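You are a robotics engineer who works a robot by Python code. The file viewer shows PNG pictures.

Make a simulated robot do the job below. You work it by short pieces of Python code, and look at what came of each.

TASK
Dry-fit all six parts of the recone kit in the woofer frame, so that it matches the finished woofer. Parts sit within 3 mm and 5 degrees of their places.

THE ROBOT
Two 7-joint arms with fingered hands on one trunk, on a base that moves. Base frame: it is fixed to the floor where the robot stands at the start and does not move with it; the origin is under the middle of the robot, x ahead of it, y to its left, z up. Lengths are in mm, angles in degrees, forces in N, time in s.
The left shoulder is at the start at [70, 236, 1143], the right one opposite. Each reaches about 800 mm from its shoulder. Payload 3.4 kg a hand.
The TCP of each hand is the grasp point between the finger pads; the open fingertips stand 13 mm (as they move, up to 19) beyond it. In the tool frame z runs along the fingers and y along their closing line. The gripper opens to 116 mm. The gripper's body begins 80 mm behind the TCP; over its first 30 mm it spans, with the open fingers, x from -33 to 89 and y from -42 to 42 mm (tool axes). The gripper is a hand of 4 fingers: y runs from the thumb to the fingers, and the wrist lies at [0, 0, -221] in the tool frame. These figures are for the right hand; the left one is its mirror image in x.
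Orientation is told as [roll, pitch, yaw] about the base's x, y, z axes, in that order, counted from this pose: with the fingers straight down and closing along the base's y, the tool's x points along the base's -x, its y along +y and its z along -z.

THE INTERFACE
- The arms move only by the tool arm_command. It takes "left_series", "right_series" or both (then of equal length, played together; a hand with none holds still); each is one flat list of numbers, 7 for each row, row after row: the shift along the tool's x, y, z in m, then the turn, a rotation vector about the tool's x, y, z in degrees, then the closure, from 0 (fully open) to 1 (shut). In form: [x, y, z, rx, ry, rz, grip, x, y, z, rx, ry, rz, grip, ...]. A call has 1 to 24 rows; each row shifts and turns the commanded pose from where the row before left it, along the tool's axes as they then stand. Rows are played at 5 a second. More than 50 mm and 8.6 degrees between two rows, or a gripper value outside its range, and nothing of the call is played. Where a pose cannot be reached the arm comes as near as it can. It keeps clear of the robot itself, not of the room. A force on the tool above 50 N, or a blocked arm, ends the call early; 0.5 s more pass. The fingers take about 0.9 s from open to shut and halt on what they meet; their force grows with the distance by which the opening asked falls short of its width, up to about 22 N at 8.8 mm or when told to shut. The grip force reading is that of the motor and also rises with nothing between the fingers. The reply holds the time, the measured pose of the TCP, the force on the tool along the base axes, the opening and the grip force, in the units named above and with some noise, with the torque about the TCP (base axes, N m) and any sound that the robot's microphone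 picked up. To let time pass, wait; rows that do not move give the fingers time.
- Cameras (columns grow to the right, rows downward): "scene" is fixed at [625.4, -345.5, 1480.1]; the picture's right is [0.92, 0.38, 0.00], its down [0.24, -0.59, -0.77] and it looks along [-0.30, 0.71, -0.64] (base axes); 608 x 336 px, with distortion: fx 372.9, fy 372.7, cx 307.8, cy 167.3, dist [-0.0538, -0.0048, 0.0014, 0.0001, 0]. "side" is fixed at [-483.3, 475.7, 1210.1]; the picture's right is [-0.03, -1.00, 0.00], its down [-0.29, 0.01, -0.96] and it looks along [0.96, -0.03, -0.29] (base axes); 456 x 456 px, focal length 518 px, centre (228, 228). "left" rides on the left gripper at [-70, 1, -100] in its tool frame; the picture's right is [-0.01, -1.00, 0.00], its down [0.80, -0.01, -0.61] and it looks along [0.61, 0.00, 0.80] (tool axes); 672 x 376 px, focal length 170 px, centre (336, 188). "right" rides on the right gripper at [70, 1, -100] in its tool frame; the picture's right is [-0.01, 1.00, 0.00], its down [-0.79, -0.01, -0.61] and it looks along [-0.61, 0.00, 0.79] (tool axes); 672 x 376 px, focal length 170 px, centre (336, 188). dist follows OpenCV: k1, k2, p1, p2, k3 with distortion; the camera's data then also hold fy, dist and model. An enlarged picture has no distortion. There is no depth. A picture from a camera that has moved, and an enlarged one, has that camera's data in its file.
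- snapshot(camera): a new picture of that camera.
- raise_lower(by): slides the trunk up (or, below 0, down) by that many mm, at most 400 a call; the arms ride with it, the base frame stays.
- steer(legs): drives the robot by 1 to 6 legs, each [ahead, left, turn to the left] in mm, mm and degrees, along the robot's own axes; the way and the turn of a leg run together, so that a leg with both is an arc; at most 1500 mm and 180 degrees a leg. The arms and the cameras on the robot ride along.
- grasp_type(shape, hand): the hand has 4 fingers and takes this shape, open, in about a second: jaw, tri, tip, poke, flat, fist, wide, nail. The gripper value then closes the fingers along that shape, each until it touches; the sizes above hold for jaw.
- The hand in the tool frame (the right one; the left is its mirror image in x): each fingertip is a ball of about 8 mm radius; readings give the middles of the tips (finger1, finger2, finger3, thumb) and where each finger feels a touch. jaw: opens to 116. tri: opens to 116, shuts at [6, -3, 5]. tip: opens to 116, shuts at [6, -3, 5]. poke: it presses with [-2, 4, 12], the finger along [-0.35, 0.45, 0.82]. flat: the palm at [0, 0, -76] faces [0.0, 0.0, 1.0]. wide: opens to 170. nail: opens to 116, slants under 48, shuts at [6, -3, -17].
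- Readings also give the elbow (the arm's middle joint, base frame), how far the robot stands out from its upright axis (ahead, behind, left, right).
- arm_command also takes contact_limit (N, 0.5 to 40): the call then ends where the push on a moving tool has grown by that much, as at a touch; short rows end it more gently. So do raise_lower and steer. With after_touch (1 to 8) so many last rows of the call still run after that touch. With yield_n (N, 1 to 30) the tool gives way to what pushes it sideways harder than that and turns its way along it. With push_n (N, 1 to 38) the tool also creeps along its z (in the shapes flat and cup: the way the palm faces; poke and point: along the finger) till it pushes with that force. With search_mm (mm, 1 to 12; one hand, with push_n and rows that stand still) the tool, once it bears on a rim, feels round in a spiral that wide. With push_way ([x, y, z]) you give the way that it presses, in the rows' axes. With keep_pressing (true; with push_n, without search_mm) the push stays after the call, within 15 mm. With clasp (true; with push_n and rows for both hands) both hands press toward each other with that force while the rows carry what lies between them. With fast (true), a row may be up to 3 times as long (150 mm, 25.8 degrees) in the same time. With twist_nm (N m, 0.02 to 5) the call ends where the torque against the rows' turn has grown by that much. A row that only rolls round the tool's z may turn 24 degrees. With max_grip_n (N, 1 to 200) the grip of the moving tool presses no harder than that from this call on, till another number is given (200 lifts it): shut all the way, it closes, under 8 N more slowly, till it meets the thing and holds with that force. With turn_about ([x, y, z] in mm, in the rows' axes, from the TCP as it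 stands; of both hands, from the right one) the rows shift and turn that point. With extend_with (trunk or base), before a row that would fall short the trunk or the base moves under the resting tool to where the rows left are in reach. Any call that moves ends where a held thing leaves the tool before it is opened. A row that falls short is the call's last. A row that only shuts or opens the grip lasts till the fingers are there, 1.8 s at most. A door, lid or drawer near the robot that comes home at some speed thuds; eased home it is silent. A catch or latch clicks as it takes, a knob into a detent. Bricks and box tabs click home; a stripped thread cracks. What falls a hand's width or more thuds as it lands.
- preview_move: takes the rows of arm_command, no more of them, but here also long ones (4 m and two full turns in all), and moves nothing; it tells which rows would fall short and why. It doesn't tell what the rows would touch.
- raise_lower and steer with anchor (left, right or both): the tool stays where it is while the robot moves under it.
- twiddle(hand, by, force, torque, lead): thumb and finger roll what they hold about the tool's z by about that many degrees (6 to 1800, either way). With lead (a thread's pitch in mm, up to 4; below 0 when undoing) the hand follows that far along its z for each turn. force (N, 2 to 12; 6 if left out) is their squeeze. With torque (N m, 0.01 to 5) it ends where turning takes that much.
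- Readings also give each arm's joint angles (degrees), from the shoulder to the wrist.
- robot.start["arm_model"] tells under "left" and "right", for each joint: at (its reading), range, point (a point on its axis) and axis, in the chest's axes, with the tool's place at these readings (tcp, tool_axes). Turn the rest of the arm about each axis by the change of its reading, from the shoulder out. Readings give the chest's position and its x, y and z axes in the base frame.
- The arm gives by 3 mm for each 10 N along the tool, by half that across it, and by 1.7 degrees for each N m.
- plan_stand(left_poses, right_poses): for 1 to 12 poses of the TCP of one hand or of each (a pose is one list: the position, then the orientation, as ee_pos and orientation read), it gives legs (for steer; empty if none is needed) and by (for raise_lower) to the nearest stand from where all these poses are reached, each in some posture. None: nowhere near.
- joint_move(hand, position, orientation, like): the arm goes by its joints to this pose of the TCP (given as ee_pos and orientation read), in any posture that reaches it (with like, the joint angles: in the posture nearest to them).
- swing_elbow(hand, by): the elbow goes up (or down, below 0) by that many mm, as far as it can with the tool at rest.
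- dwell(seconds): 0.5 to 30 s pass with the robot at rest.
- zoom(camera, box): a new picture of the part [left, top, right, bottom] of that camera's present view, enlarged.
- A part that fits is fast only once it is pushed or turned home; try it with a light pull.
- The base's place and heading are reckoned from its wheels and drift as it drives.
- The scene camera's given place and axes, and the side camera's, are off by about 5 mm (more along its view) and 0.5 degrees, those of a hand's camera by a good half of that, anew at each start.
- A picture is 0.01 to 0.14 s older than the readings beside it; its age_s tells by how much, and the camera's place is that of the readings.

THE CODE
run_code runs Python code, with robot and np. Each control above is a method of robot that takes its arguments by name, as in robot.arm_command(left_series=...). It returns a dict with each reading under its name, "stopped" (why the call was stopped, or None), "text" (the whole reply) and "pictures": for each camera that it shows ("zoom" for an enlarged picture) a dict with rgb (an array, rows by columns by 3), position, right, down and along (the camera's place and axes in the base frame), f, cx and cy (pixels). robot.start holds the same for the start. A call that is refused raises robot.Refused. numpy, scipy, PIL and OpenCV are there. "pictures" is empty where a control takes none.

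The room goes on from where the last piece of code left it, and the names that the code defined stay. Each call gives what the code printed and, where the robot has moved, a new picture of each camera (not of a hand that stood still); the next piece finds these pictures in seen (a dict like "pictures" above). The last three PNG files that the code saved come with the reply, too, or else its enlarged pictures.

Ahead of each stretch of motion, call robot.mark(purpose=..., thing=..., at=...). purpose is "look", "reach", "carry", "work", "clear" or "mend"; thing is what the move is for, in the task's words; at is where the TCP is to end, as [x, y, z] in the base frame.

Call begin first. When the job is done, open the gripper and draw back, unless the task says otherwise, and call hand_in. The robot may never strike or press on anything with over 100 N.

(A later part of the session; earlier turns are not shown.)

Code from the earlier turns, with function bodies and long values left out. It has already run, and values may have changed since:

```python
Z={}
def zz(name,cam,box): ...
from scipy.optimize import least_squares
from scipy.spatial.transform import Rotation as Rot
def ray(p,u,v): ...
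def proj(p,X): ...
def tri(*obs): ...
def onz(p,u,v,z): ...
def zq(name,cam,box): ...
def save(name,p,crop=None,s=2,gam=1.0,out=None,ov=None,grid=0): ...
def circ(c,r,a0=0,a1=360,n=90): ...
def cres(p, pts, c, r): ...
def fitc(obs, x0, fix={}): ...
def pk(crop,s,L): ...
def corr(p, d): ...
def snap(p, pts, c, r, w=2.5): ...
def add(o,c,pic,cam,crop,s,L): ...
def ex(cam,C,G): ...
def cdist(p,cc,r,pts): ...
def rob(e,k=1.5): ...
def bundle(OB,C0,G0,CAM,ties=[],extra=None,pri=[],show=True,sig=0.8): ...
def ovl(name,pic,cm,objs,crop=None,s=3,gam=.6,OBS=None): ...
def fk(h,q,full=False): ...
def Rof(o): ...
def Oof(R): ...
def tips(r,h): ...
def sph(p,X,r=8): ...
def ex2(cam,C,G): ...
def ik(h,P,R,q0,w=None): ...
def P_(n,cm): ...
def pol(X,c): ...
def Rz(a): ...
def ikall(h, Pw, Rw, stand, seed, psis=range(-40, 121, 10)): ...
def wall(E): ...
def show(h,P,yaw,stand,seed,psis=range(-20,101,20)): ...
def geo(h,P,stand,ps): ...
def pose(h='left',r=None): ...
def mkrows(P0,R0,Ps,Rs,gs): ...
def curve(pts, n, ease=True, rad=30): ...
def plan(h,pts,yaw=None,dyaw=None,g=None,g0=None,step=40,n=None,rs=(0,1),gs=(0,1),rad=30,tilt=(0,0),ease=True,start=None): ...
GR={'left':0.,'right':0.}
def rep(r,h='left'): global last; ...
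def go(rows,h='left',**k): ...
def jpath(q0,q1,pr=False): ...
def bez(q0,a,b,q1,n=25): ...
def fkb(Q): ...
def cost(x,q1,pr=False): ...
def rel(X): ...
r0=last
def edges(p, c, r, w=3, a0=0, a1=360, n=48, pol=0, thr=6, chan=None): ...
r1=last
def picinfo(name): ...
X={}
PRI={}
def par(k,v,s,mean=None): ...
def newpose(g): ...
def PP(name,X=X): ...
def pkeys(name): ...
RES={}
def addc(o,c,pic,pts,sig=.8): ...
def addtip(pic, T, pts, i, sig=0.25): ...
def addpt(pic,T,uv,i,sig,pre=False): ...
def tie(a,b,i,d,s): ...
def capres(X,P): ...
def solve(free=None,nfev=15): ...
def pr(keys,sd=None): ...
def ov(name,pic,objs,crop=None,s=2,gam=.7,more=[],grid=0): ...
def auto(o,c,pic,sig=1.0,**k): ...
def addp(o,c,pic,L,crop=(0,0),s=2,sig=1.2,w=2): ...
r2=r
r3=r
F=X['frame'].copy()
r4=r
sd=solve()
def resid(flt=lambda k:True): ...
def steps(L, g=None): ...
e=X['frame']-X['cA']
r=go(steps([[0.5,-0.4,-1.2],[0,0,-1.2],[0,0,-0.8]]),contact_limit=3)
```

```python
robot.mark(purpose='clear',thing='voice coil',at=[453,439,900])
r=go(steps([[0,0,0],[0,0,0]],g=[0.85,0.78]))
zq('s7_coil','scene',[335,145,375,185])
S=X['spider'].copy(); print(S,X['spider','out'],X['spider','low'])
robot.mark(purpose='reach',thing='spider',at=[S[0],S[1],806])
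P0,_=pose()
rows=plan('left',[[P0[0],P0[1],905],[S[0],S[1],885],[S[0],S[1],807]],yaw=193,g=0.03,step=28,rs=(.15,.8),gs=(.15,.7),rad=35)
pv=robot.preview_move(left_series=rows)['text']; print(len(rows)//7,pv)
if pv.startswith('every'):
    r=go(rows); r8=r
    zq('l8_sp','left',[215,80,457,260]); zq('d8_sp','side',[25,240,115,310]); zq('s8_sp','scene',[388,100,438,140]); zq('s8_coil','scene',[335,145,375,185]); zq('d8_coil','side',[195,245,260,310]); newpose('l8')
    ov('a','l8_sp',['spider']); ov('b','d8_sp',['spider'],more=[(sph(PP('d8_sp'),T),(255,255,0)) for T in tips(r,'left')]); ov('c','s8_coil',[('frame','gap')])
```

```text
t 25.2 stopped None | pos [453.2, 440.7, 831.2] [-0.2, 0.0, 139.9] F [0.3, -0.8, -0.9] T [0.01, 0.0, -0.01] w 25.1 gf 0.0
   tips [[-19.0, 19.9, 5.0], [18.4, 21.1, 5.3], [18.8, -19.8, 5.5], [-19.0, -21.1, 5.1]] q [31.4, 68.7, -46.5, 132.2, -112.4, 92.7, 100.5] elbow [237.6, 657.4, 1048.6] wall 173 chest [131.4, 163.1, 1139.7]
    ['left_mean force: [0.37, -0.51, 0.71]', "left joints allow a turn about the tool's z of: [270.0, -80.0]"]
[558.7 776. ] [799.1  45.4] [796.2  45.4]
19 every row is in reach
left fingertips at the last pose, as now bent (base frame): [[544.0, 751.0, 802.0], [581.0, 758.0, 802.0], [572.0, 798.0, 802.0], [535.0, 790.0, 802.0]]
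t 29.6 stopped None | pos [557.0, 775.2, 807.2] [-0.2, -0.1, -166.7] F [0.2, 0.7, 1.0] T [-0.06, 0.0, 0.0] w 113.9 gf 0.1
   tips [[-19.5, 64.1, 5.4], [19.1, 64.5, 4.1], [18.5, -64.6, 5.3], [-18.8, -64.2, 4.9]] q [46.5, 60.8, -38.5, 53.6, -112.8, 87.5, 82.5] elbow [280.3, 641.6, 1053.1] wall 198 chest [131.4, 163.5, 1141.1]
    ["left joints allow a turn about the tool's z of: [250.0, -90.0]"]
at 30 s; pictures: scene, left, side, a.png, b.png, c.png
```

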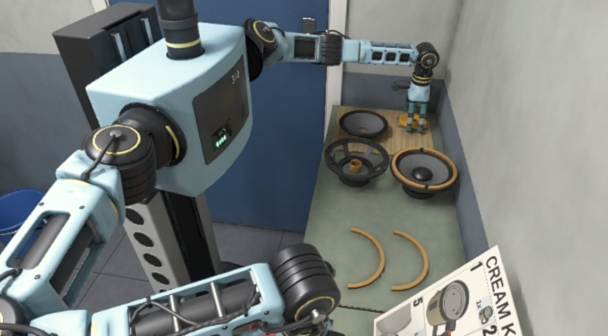

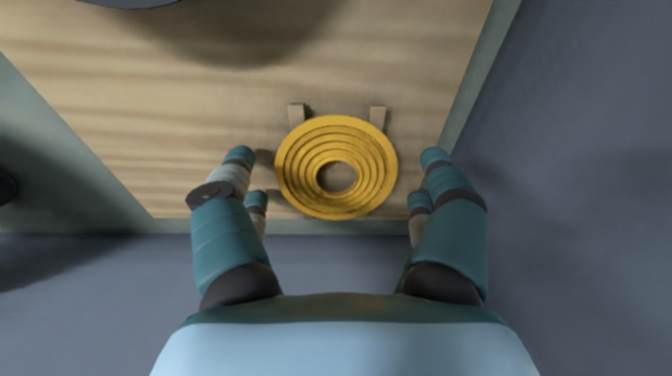

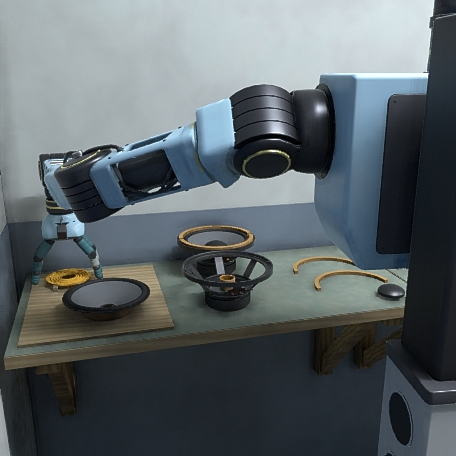

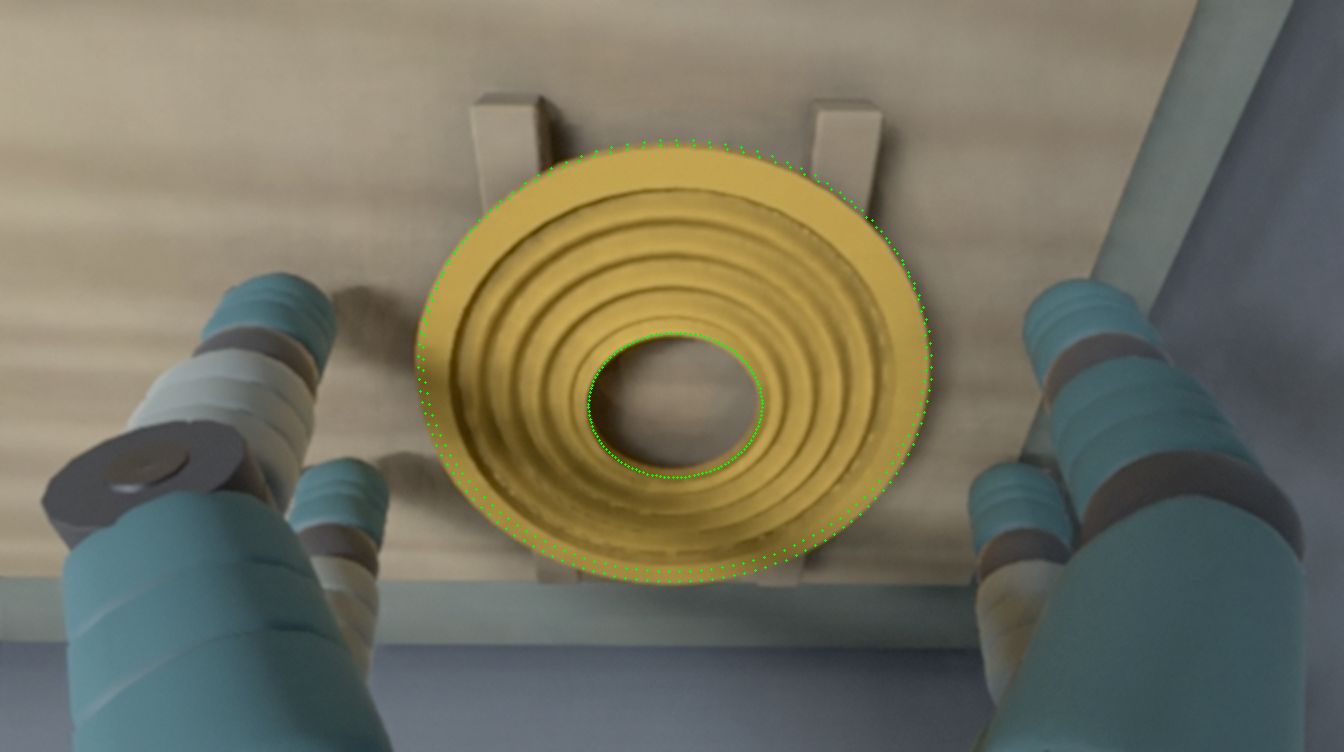

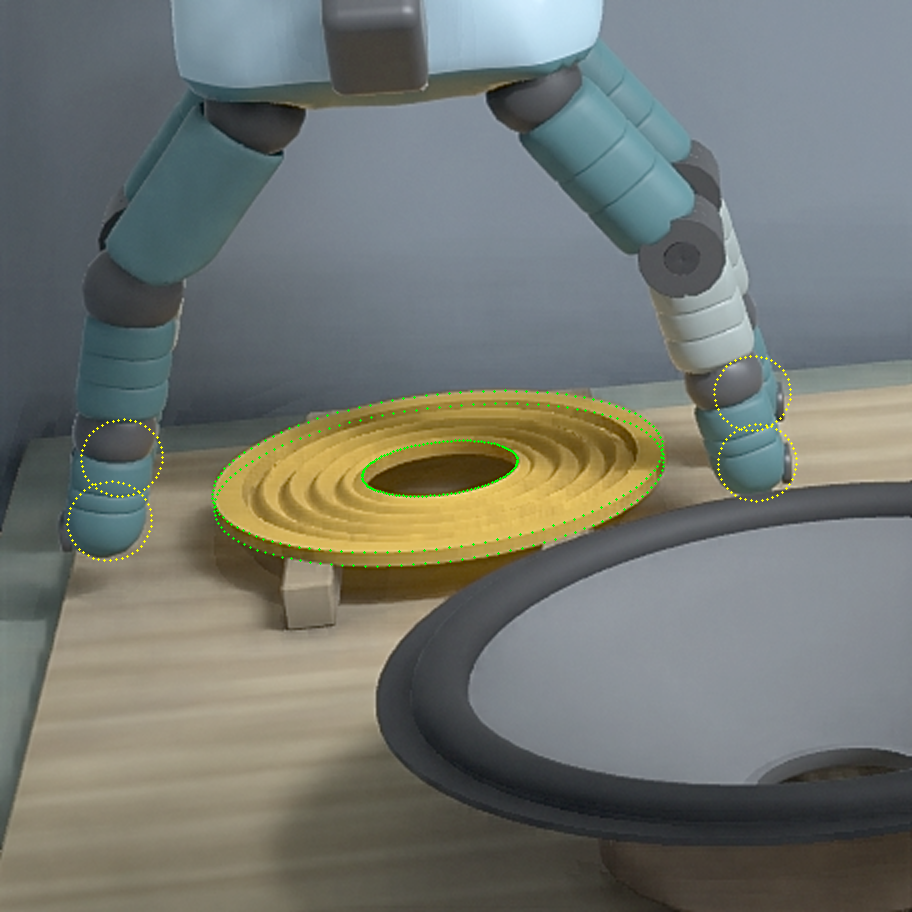

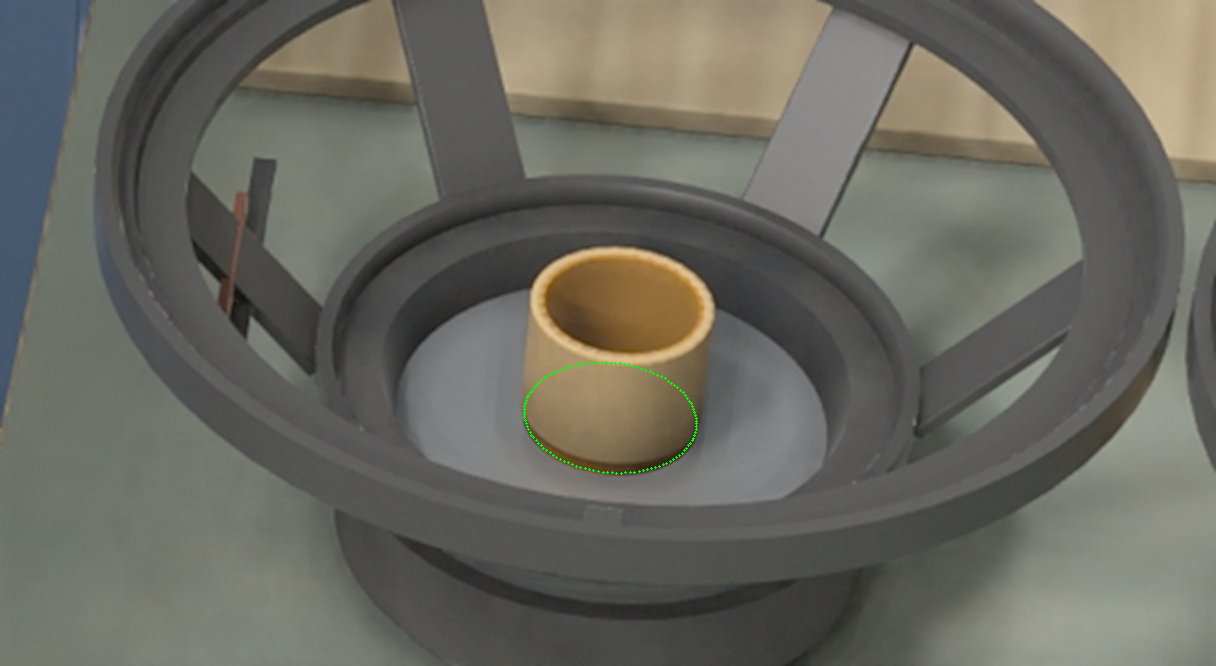

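```python
for g in('l0','l1','l2','l3','l4','l5','l8'): PRI[g]=(np.zeros(6),np.array([.6,.6,.6,.12,.12,.12]))
def newpose(g): par(g,np.zeros(6),[.6,.6,.6,.12,.12,.12])
_P,_R=pose(r=r0); MOUNT={'position':_R.T@(Z['l0_gap']['position']-_P)}
for a in('right','down','along'): MOUNT[a]=_R.T@Z['l0_gap'][a]
FL=np.diag([1.,-1,-1])  # tool frame with z up, so that the circle tools work: (x,-y,-z)
def TC(pic):
    p=dict(Z[pic]); p.update(MOUNT); p=corr(p,X['left'])
    for a in('position','right','down','along'): p[a]=FL@p[a]
    return p
def tfit(pic,obs,x0,tilt=False,verbose=True):
    # obs: list of (dz, r, pts); returns centre in the flipped tool frame
    p0=TC(pic)
    def cam_(x):
        p=dict(p0)
        if tilt:
            Rt=Rot.from_rotvec([np.radians(x[3]),np.radians(x[4]),0]).as_matrix().T
            p['position']=Rt@(p0['position']-x[:3])+x[:3]
            for a in('right','down','along'): p[a]=Rt@p0[a]
        return p
    f=lambda x:np.concatenate([rob(cdist(cam_(x),x[:3]+[0,0,dz],r,pts)) for dz,r,pts in obs])
    s=least_squares(f,np.r_[x0,[0,0]] if tilt else np.array(x0,float))
    if verbose: print('in tool frame (x,y,z):',FL@s.x[:3],'tilt',s.x[3:],'rms px',round(float(np.sqrt(np.mean(s.fun**2))),2),len(s.fun))
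    return s.x
yel=lambda im:im[...,0]+im[...,1]-2*im[...,2]
p=TC('l8_sp'); x=np.array([1,0,-8.])
def spfit(pic,x,arcs):
    p=TC(pic)
    for w in(6,2.5):
        obs=[(0,45.4,np.concatenate([edges(p,x[:3],45.4,w=w,a0=a,a1=b,n=14,pol=-1,chan=yel,thr=15) for a,b in arcs]))]
        x=tfit(pic,obs,x[:3])
    return x,obs
x,obs=spfit('l8_sp',x,[(-110,-40),(-40,40),(40,110)])
for a,b,c in [(0,45.4,0)]:
    save('a',Z['l8_sp'],None,2,.7,ov=[(proj(p,circ(x,45.4))-.5,(0,255,0)),(proj(p,circ(x,15.7))-.5,(0,255,0)),(obs[0][2]-.5,(255,0,0))])
addc('spider','out','l8_sp',obs[0][2],1.5)
par('cB',X['frame'],[20,20]); par(('cB','top'),[832.5,15],[10,.05])
auto('cB','top','s8_coil',a0=40,a1=180,n=14,w=5,chan=yel,pol=-1)
addc('cB','top','s8_coil',np.r_[RES['c','cB','top','s8_coil'][2],pk([0,0],2,[(531,293),(714,312),(570,352),(630,366),(690,352)])])
auto('cB','top','d8_coil',a0=-80,a1=80,n=14,w=5,chan=yel,pol=-1)
sd=solve(); pr(['left','D','l8','spider',('spider','out'),'frame','cB',('cB','top'),('frame','splip')],sd)
ov('b','d8_coil',['cB']); ov('c','s8_coil',['cB'])
```

```text
in tool frame (x,y,z): [0.6 1.1 7.6] tilt [] rms px 0.28 42
in tool frame (x,y,z): [0.6 1.1 7.6] tilt [] rms px 0.3 42
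left [-1.67, -1.94, 0.19, 0.09, 0.18, 0.11] +-[0.28, 0.35, 0.22, 0.13, 0.1, 0.06]
D [-1.68, -3.68, -0.01] +-[0.83, 0.8, 0.13]
l8 [0.19, -0.1, -0.1, 0.02, 0.02, 0.0] +-[0.47, 0.45, 0.48, 0.11, 0.11, 0.12]
spider [558.71, 775.76] +-[0.56, 0.5]
('spider', 'out') [799.51, 45.39] +-[0.52, 0.15]
frame [453.08, 439.92] +-[0.48, 0.5]
cB [452.82, 440.33] +-[0.5, 0.53]
('cB', 'top') [833.16, 15.05] +-[0.38, 0.04]
('frame', 'splip') [821.84, 49.85] +-[0.43, 0.13]
at 30 s; pictures: a.png, b.png, c.png
```

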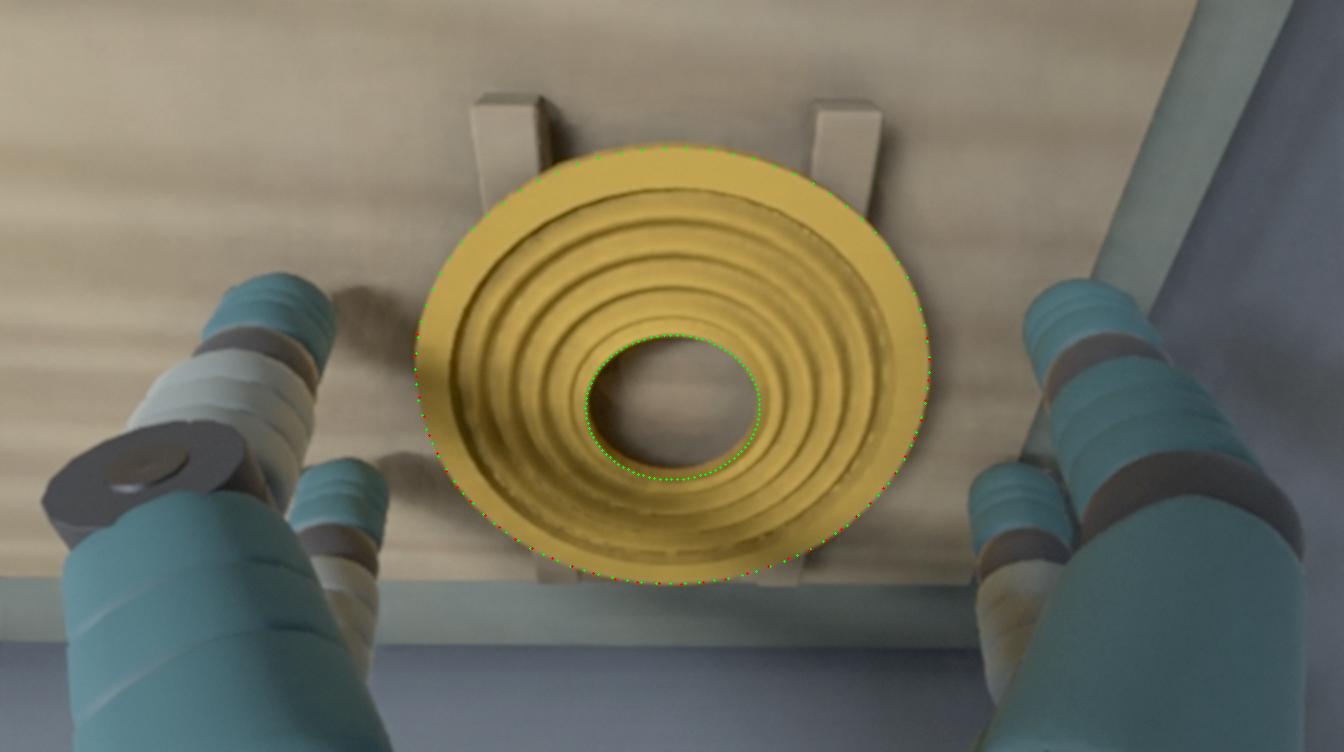

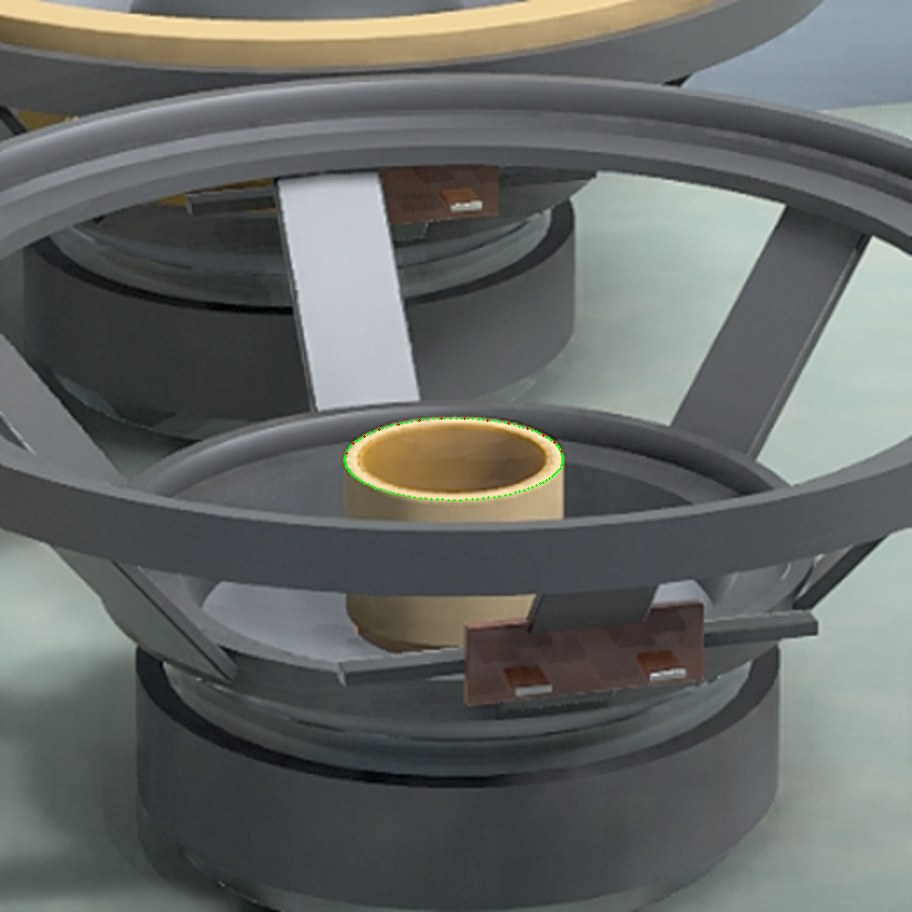

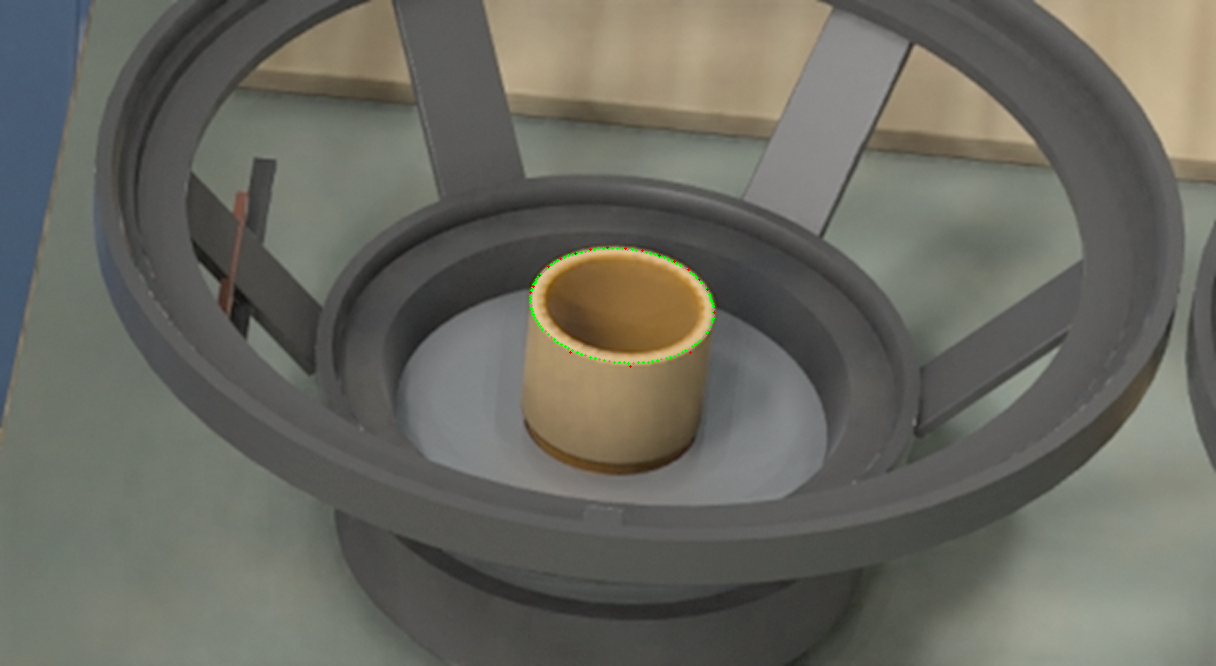

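```python
rows=[.0006,.0011,.0028,0,0,0,0.17]+[0,0,0,0,0,0,0.5]
r=go(rows,max_grip_n=6); r9=r
zq('l9_sp','left',[215,80,457,260]); zq('d9_sp','side',[25,240,115,310]); newpose('l9')
x,obs=spfit('l9_sp',np.array([0,0,-4.]),[(-50,50)])
p=TC('l9_sp')
save('a',Z['l9_sp'],None,2,.7,ov=[(proj(p,circ(x,45.4))-.5,(0,255,0)),(proj(p,circ(x,15.7))-.5,(0,255,0)),(obs[0][2]-.5,(255,0,0))])
ov('b','d9_sp',['spider'])
```

```text
t 30.8 stopped None | pos [560.0, 776.0, 806.2] [-0.2, -0.1, -166.7] F [0.5, -0.6, 2.0] T [0.07, 0.01, -0.02] w 79.8 gf 6.2
   tips [[-18.7, 48.5, 5.0], [19.3, 47.6, 5.4], [20.0, -47.8, 6.0], [-18.9, -46.4, 4.5]] q [46.5, 60.5, -38.7, 53.3, -113.0, 87.2, 82.6] elbow [283.6, 641.8, 1052.8] wall 199 chest [131.4, 163.1, 1141.1]
    ['left_touch: [[-16.5, 43.7, 6.1], [17.0, 42.4, 5.8], [16.5, -42.5, 5.1], [-17.8, -41.9, 5.9]]', "left joints allow a turn about the tool's z of: [250.0, -90.0]"]
in tool frame (x,y,z): [2.1 0.5 6.9] tilt [] rms px 0.26 14
in tool frame (x,y,z): [2.4 0.5 7.2] tilt [] rms px 0.27 14
at 31 s; pictures: scene, left, side, a.png, b.png
```

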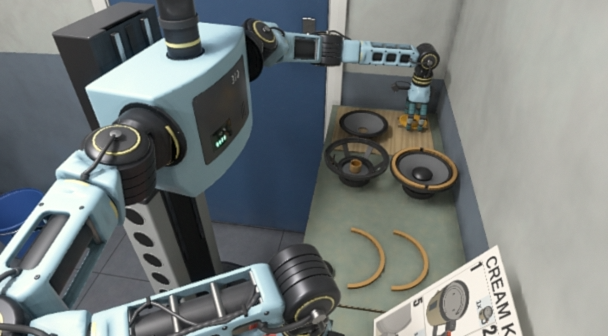

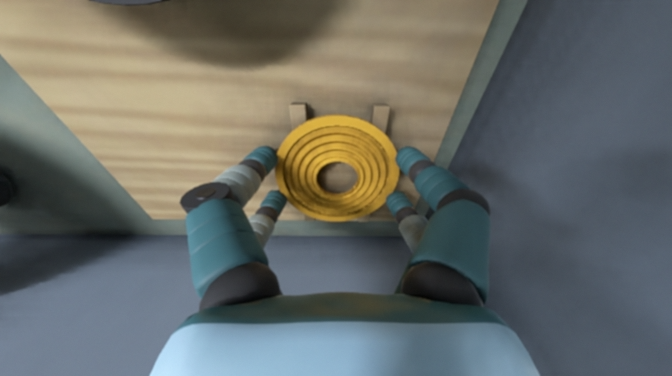

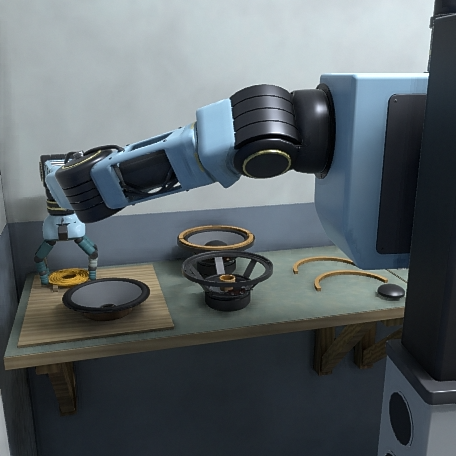

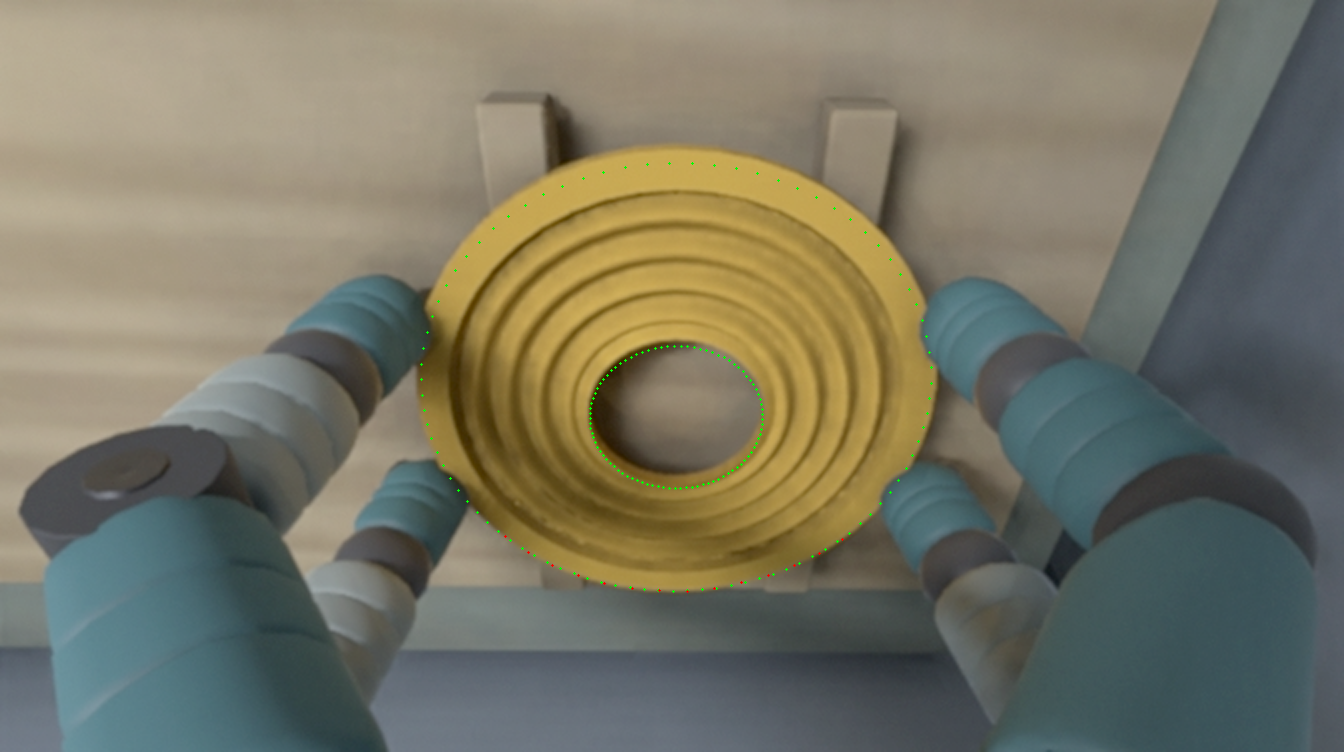

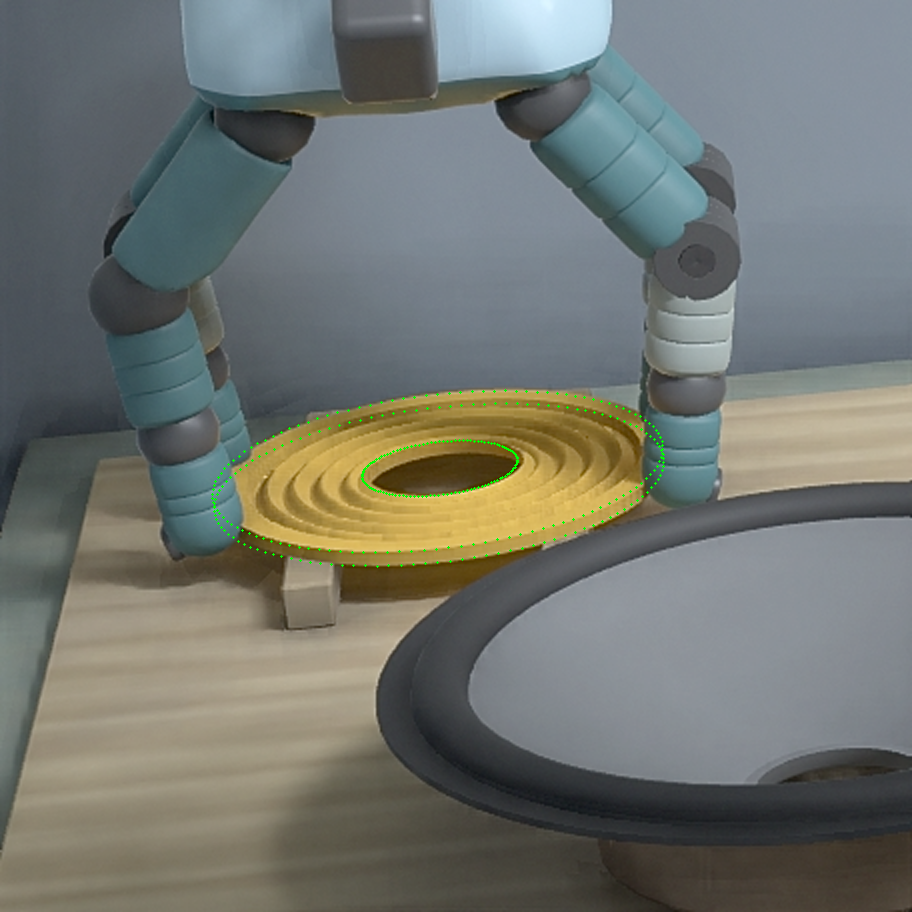

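```python
T=(X['frame']+X['cB'])/2
robot.mark(purpose='carry',thing='spider',at=[T[0],T[1],835])
P0,_=pose()
rows=plan('left',[[P0[0],P0[1],900],[T[0],T[1],905],[T[0],T[1],847]],yaw=163,step=26,rs=(.15,.8),rad=35)
pv=robot.preview_move(left_series=rows)['text']; print(len(rows)//7,pv)
if pv.startswith('every'):
    r=go(rows); r10=r
    zq('l10_sp','left',[215,80,457,260]); zq('l10_hole','left',[296,140,376,210]); zq('l10_frame','left',[170,0,502,220]); zq('d10_sp','side',[190,240,266,316]); zq('s10_sp','scene',[335,145,375,185]); newpose('l10')
    ov('a','l10_sp',['cB']); ov('b','d10_sp',['cB']); ov('c','s10_sp',['cB'])
```

```text
20 every row is in reach
left fingertips at the last pose, as now bent (base frame): [[418.0, 398.0, 840.0], [455.0, 387.0, 840.0], [483.0, 477.0, 840.0], [446.0, 488.0, 840.0]]
t 32.5 stopped stopped in row 7 (left hand): the held thing left the tool; the commanded pose is now the measured one | pos [551.0, 753.2, 895.3] [-0.2, 0.3, -169.7] F [-0.8, -0.3, -0.7] T [-0.01, 0.0, -0.04] w 49.8 gf 5.6
   tips [[-18.2, 30.8, 3.0], [18.5, 30.8, 3.9], [18.6, -31.1, 4.7], [-19.2, -33.2, 4.0]] q [48.7, 68.7, -35.9, 69.3, -108.6, 98.0, 87.9] elbow [260.4, 657.4, 1081.6] wall 178 chest [131.9, 162.9, 1141.0]
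    ["left joints allow a turn about the tool's z of: [260.0, -80.0]", 'stopped in row 7 (left hand): the held thing left the tool; the commanded pose is now the measured one']
at 33 s; pictures: scene, left, side, a.png, b.png, c.png
```

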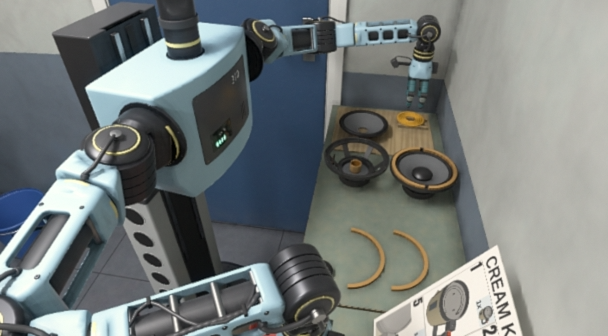

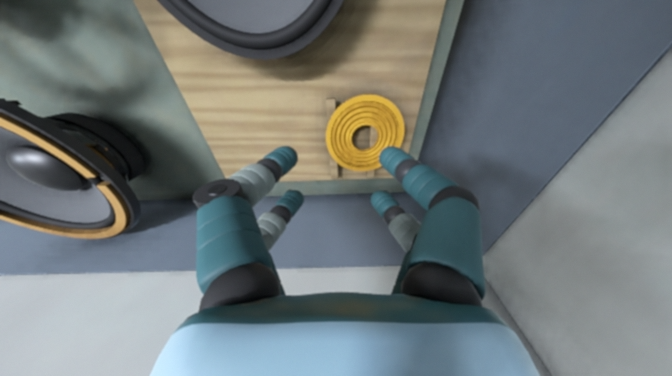

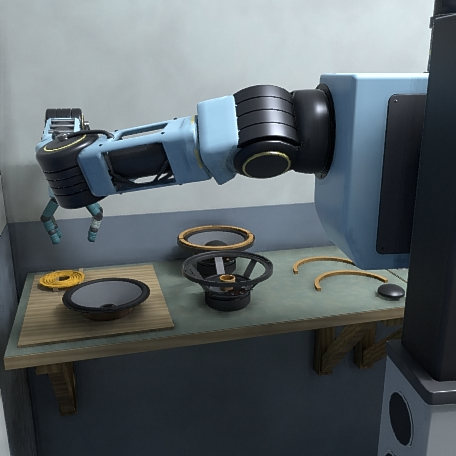

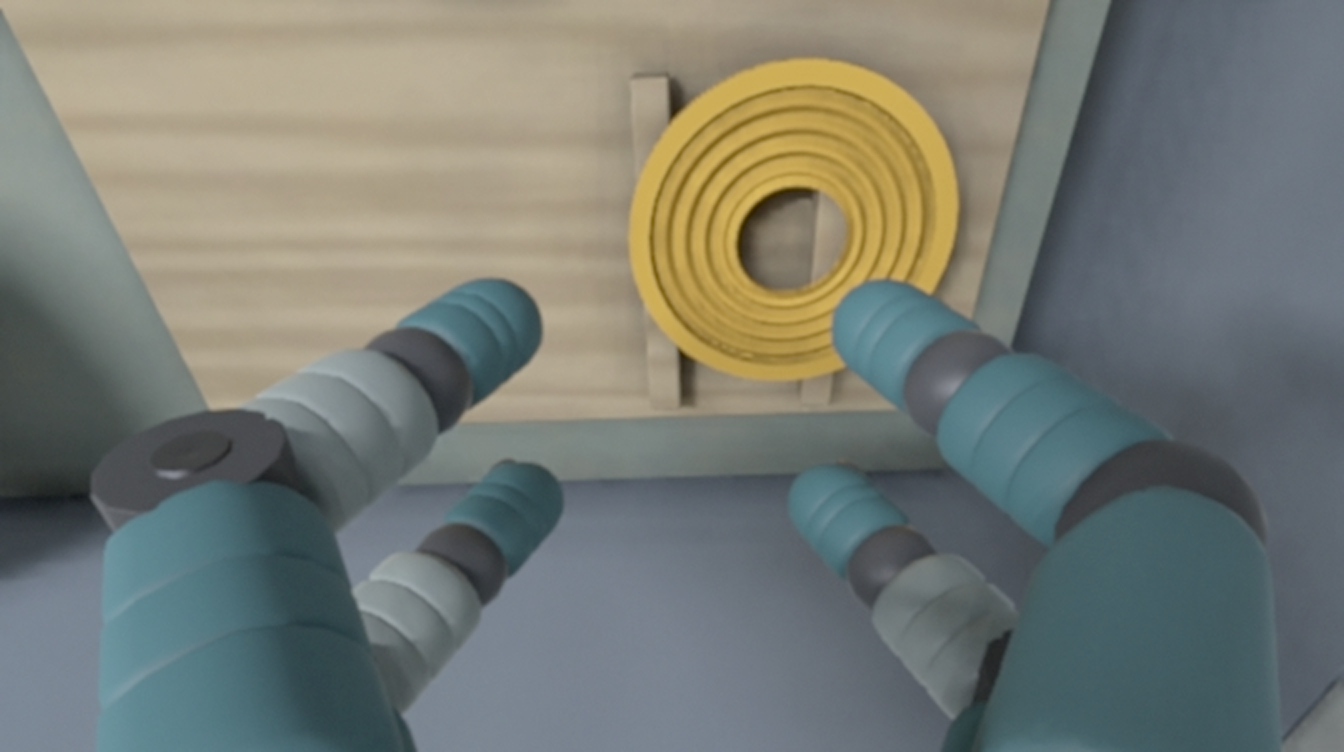

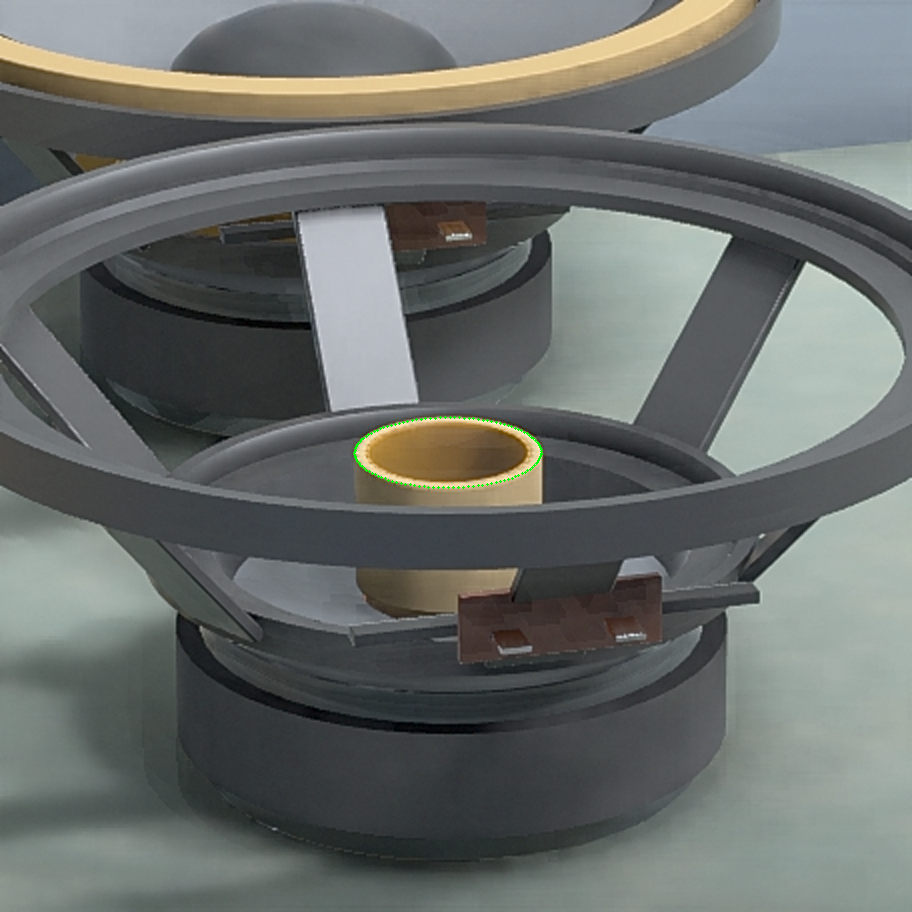

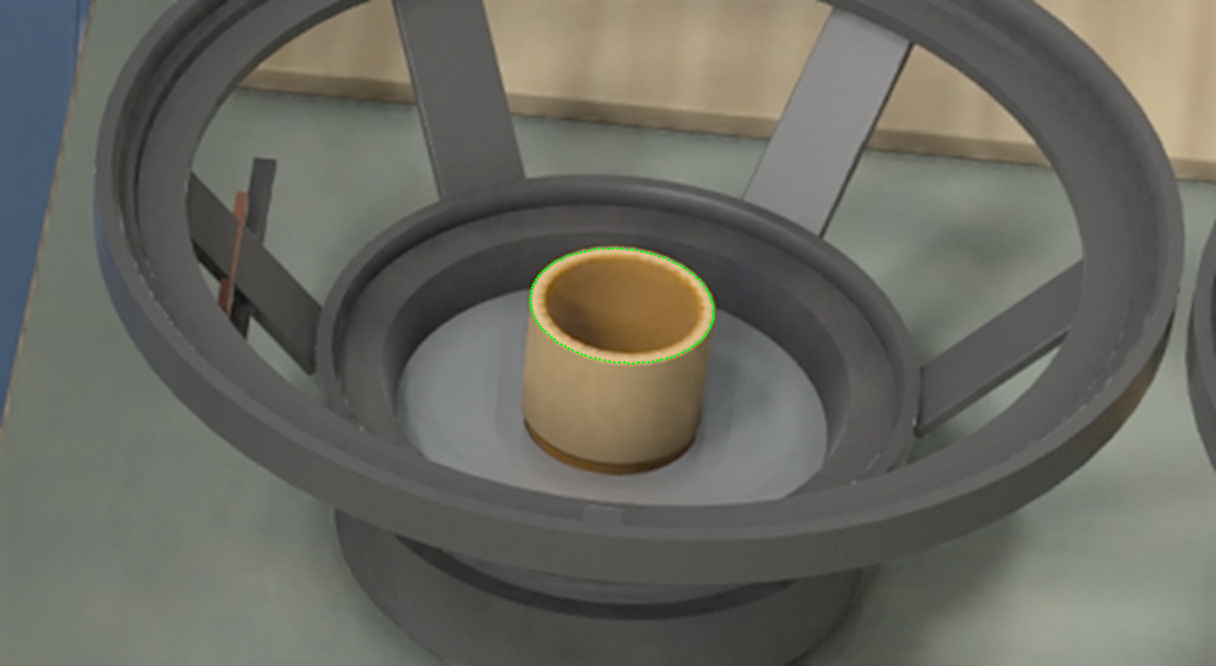

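```python
zq('d10_b','side',[25,240,115,310]); zq('s10_b','scene',[388,100,438,140]); zq('l10_b','left',[305,85,425,190])
p=PP('l10_sp'); c=onz(p,795/2,240/2,799.5); print(c)
par('sp2',c[:2],[20,20]); par(('sp2','out'),[799.5,45.4],[5,.05]); par(('sp2','hole'),[799.5,15.7],[5,.1]); tie(('sp2','out'),('sp2','hole'),0,0,.1)
for w in(7,2.5):
    auto('sp2','out','l10_b',a0=-80,a1=30,n=16,w=w,chan=yel,pol=-1,thr=15)
    auto('sp2','out','s10_b',a0=30,a1=190,n=16,w=w,chan=yel,pol=-1,thr=15)
    auto('sp2','out','d10_b',a0=-90,a1=80,n=16,w=w,chan=yel,pol=-1,thr=15)
    sd=solve(['sp2',('sp2','out'),('sp2','hole'),'l10'])
pr(['spider','sp2',('sp2','out'),'l10'],sd)
B=Rz(13)[:2,:2]
print('shift (along, across)',B.T@(X['sp2']-X['spider']))
p8=PP('l8_sp')
for q in [(471,106),(539,105),(818,110),(882,112),(536,582),(578,583),(757,586),(800,586)]: print(B.T@(onz(p8,q[0]/2,q[1]/2,796.5)[:2]-X['spider']))
p=PP('l10_sp')
for q in [(631,78),(667,77),(652,407),(680,406),(803,405),(828,404)]: print(B.T@(onz(p,q[0]/2,q[1]/2,796.5)[:2]-X['spider']))
ov('a','l10_b',['sp2']); ov('b','d10_b',['sp2']); ov('c','s10_b',['sp2'])
```

```text
[547.7 785.5 799.5]
spider [558.71, 775.76] 
sp2 [548.44, 786.32] +-[0.18, 0.2]
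('sp2', 'out') [799.65, 45.4] +-[0.13, 0.05]
l10 [-0.44, -0.17, -0.06, 0.03, -0.06, -0.02] +-[0.39, 0.4, 0.59, 0.1, 0.1, 0.12]
shift (along, across) [-7.6 12.6]
[-49.8 -29.2]
[-50.1 -19.6]
[-49.9  19.9]
[-49.8  29.1]
[ 48.3 -30.1]
[ 48.6 -20.7]
[49.3 19.7]
[49.2 29.5]
[-50.7 -31.6]
[-50.6 -22.7]
[ 47.5 -31.9]
[ 47.5 -22.6]
[48.8 18.2]
[48.8 26.5]
at 33 s; pictures: a.png, b.png, c.png
```

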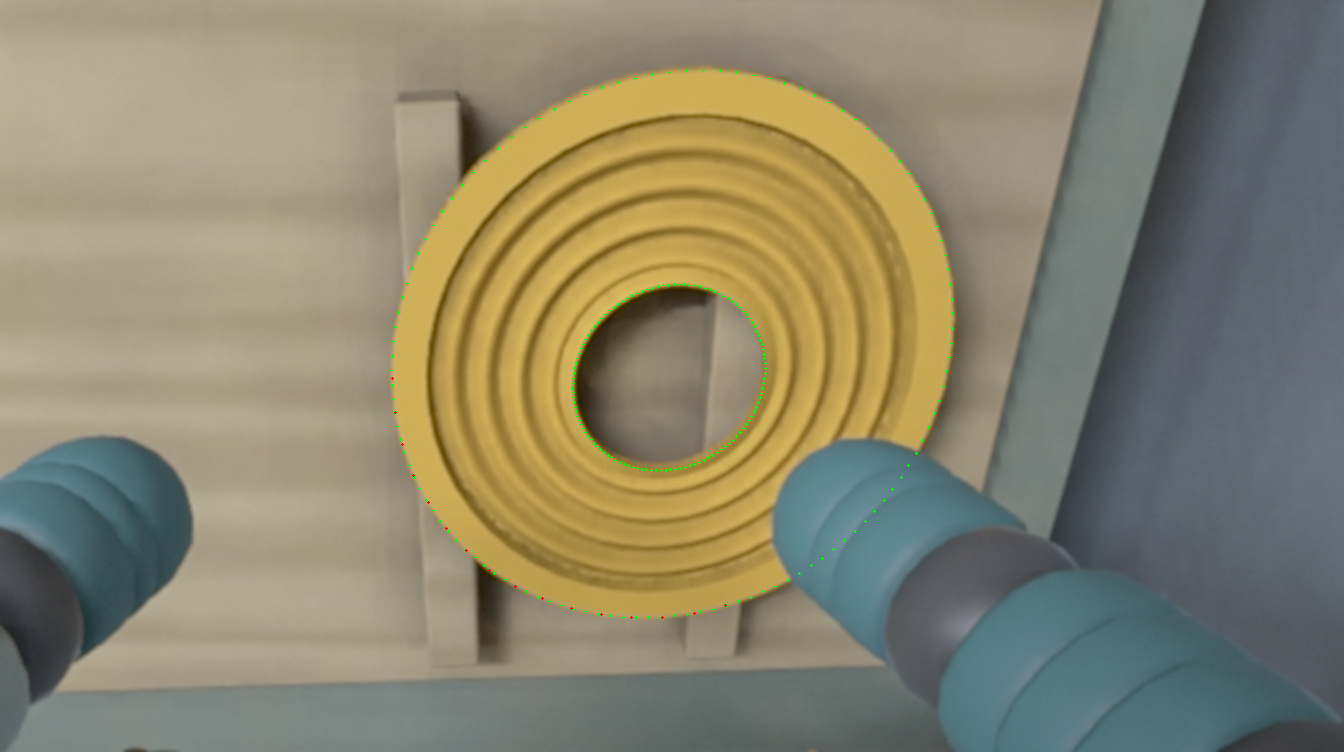

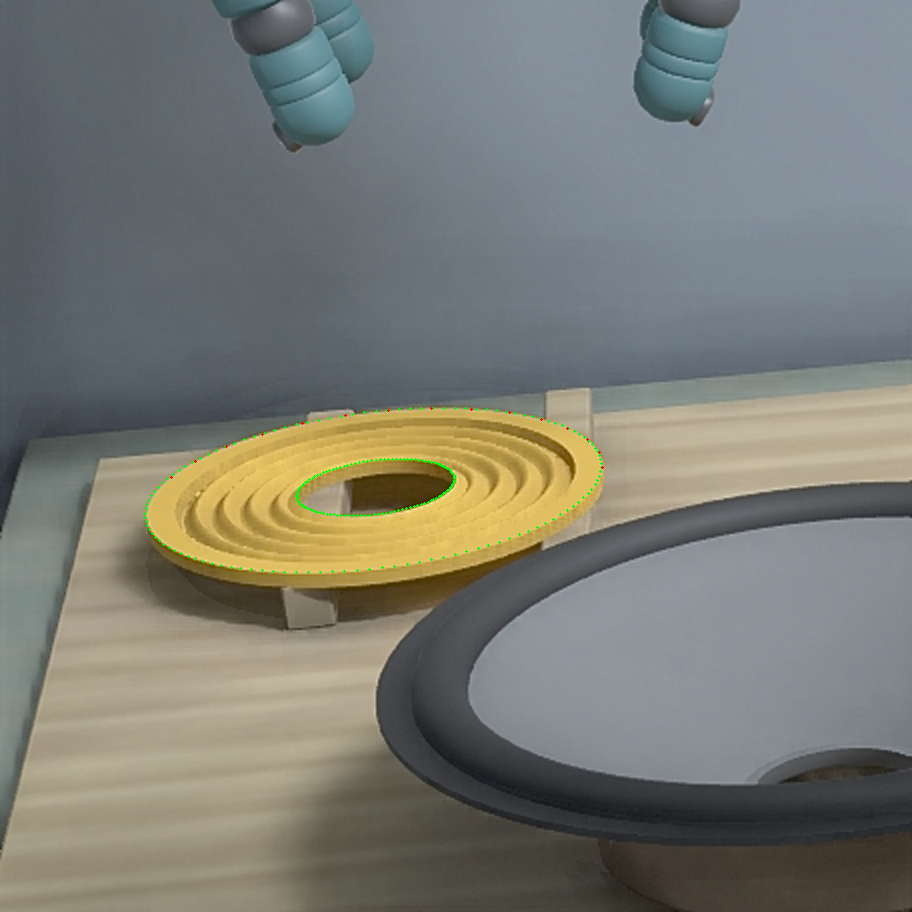

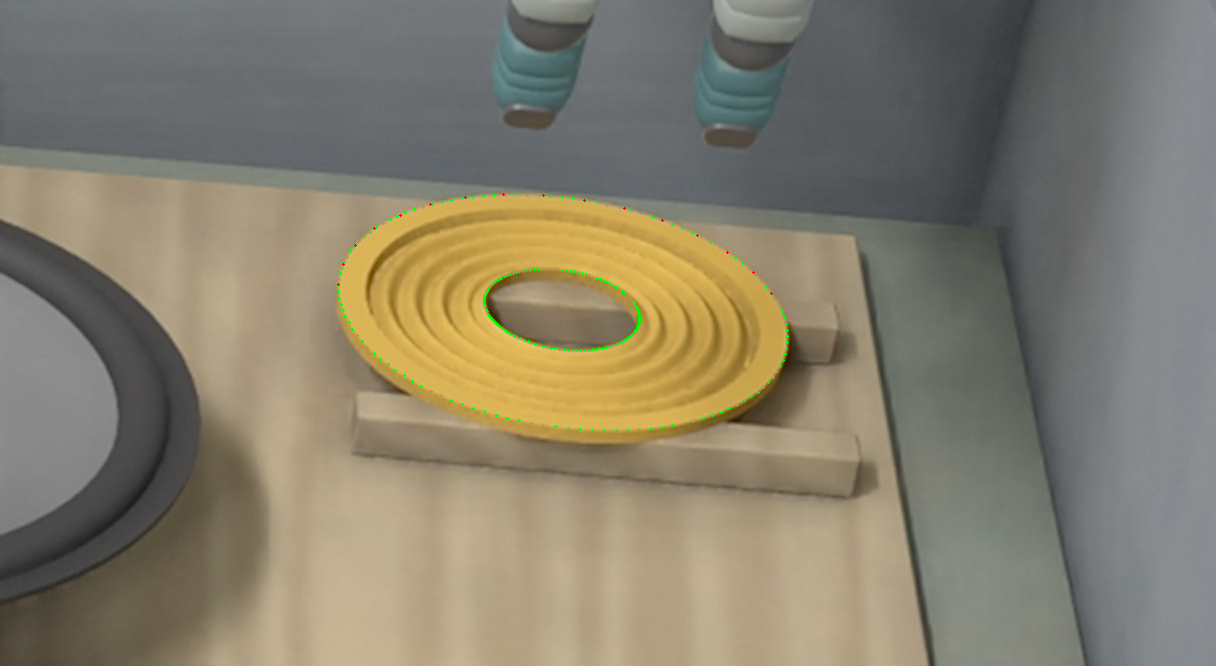

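```python
S2=X['spider']+B@np.array([-7.6,5.0])
robot.mark(purpose='mend',thing='spider',at=[S2[0],S2[1],803])
rows=plan('left',[[S2[0],S2[1],865],[S2[0],S2[1],803]],yaw=193,g=0.0,g0=.45,step=16,gs=(0,.35),rs=(0,.6),rad=20)
r=go(rows); r11=r
zq('l11_sp','left',[215,80,457,260]); zq('d11_sp','side',[20,240,110,310]); newpose('l11')
x,obs=spfit('l11_sp',np.array([0,7.,-4.]),[(-110,-50),(-40,40),(50,110)])
p=TC('l11_sp')
save('a',Z['l11_sp'],None,2,.7,ov=[(proj(p,circ(x,45.4))-.5,(0,255,0)),(proj(p,circ(x,15.7))-.5,(0,255,0)),(obs[0][2]-.5,(255,0,0))])
ov('b','d11_sp',['sp2'],more=[(sph(PP('d11_sp'),T),(255,255,0)) for T in tips(r,'left')])
```

```text
t 35.6 stopped None | pos [552.3, 778.2, 803.4] [0.2, 0.1, -167.1] F [-0.2, 0.4, 0.0] T [0.0, -0.01, -0.02] w 114.9 gf 0.2
   tips [[-19.3, 65.7, 3.8], [19.1, 66.0, 4.6], [18.8, -65.9, 5.0], [-19.0, -66.1, 3.7]] q [44.8, 62.1, -38.7, 54.6, -111.2, 86.3, 82.1] elbow [275.4, 644.0, 1055.8] wall 195 chest [131.0, 164.4, 1139.8]
    ["left joints allow a turn about the tool's z of: [250.0, -90.0]"]
in tool frame (x,y,z): [-1.5 -8.5  1.9] tilt [] rms px 0.28 35
in tool frame (x,y,z): [-1.3 -8.4  2. ] tilt [] rms px 0.3 42
at 36 s; pictures: scene, left, side, a.png, b.png
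```

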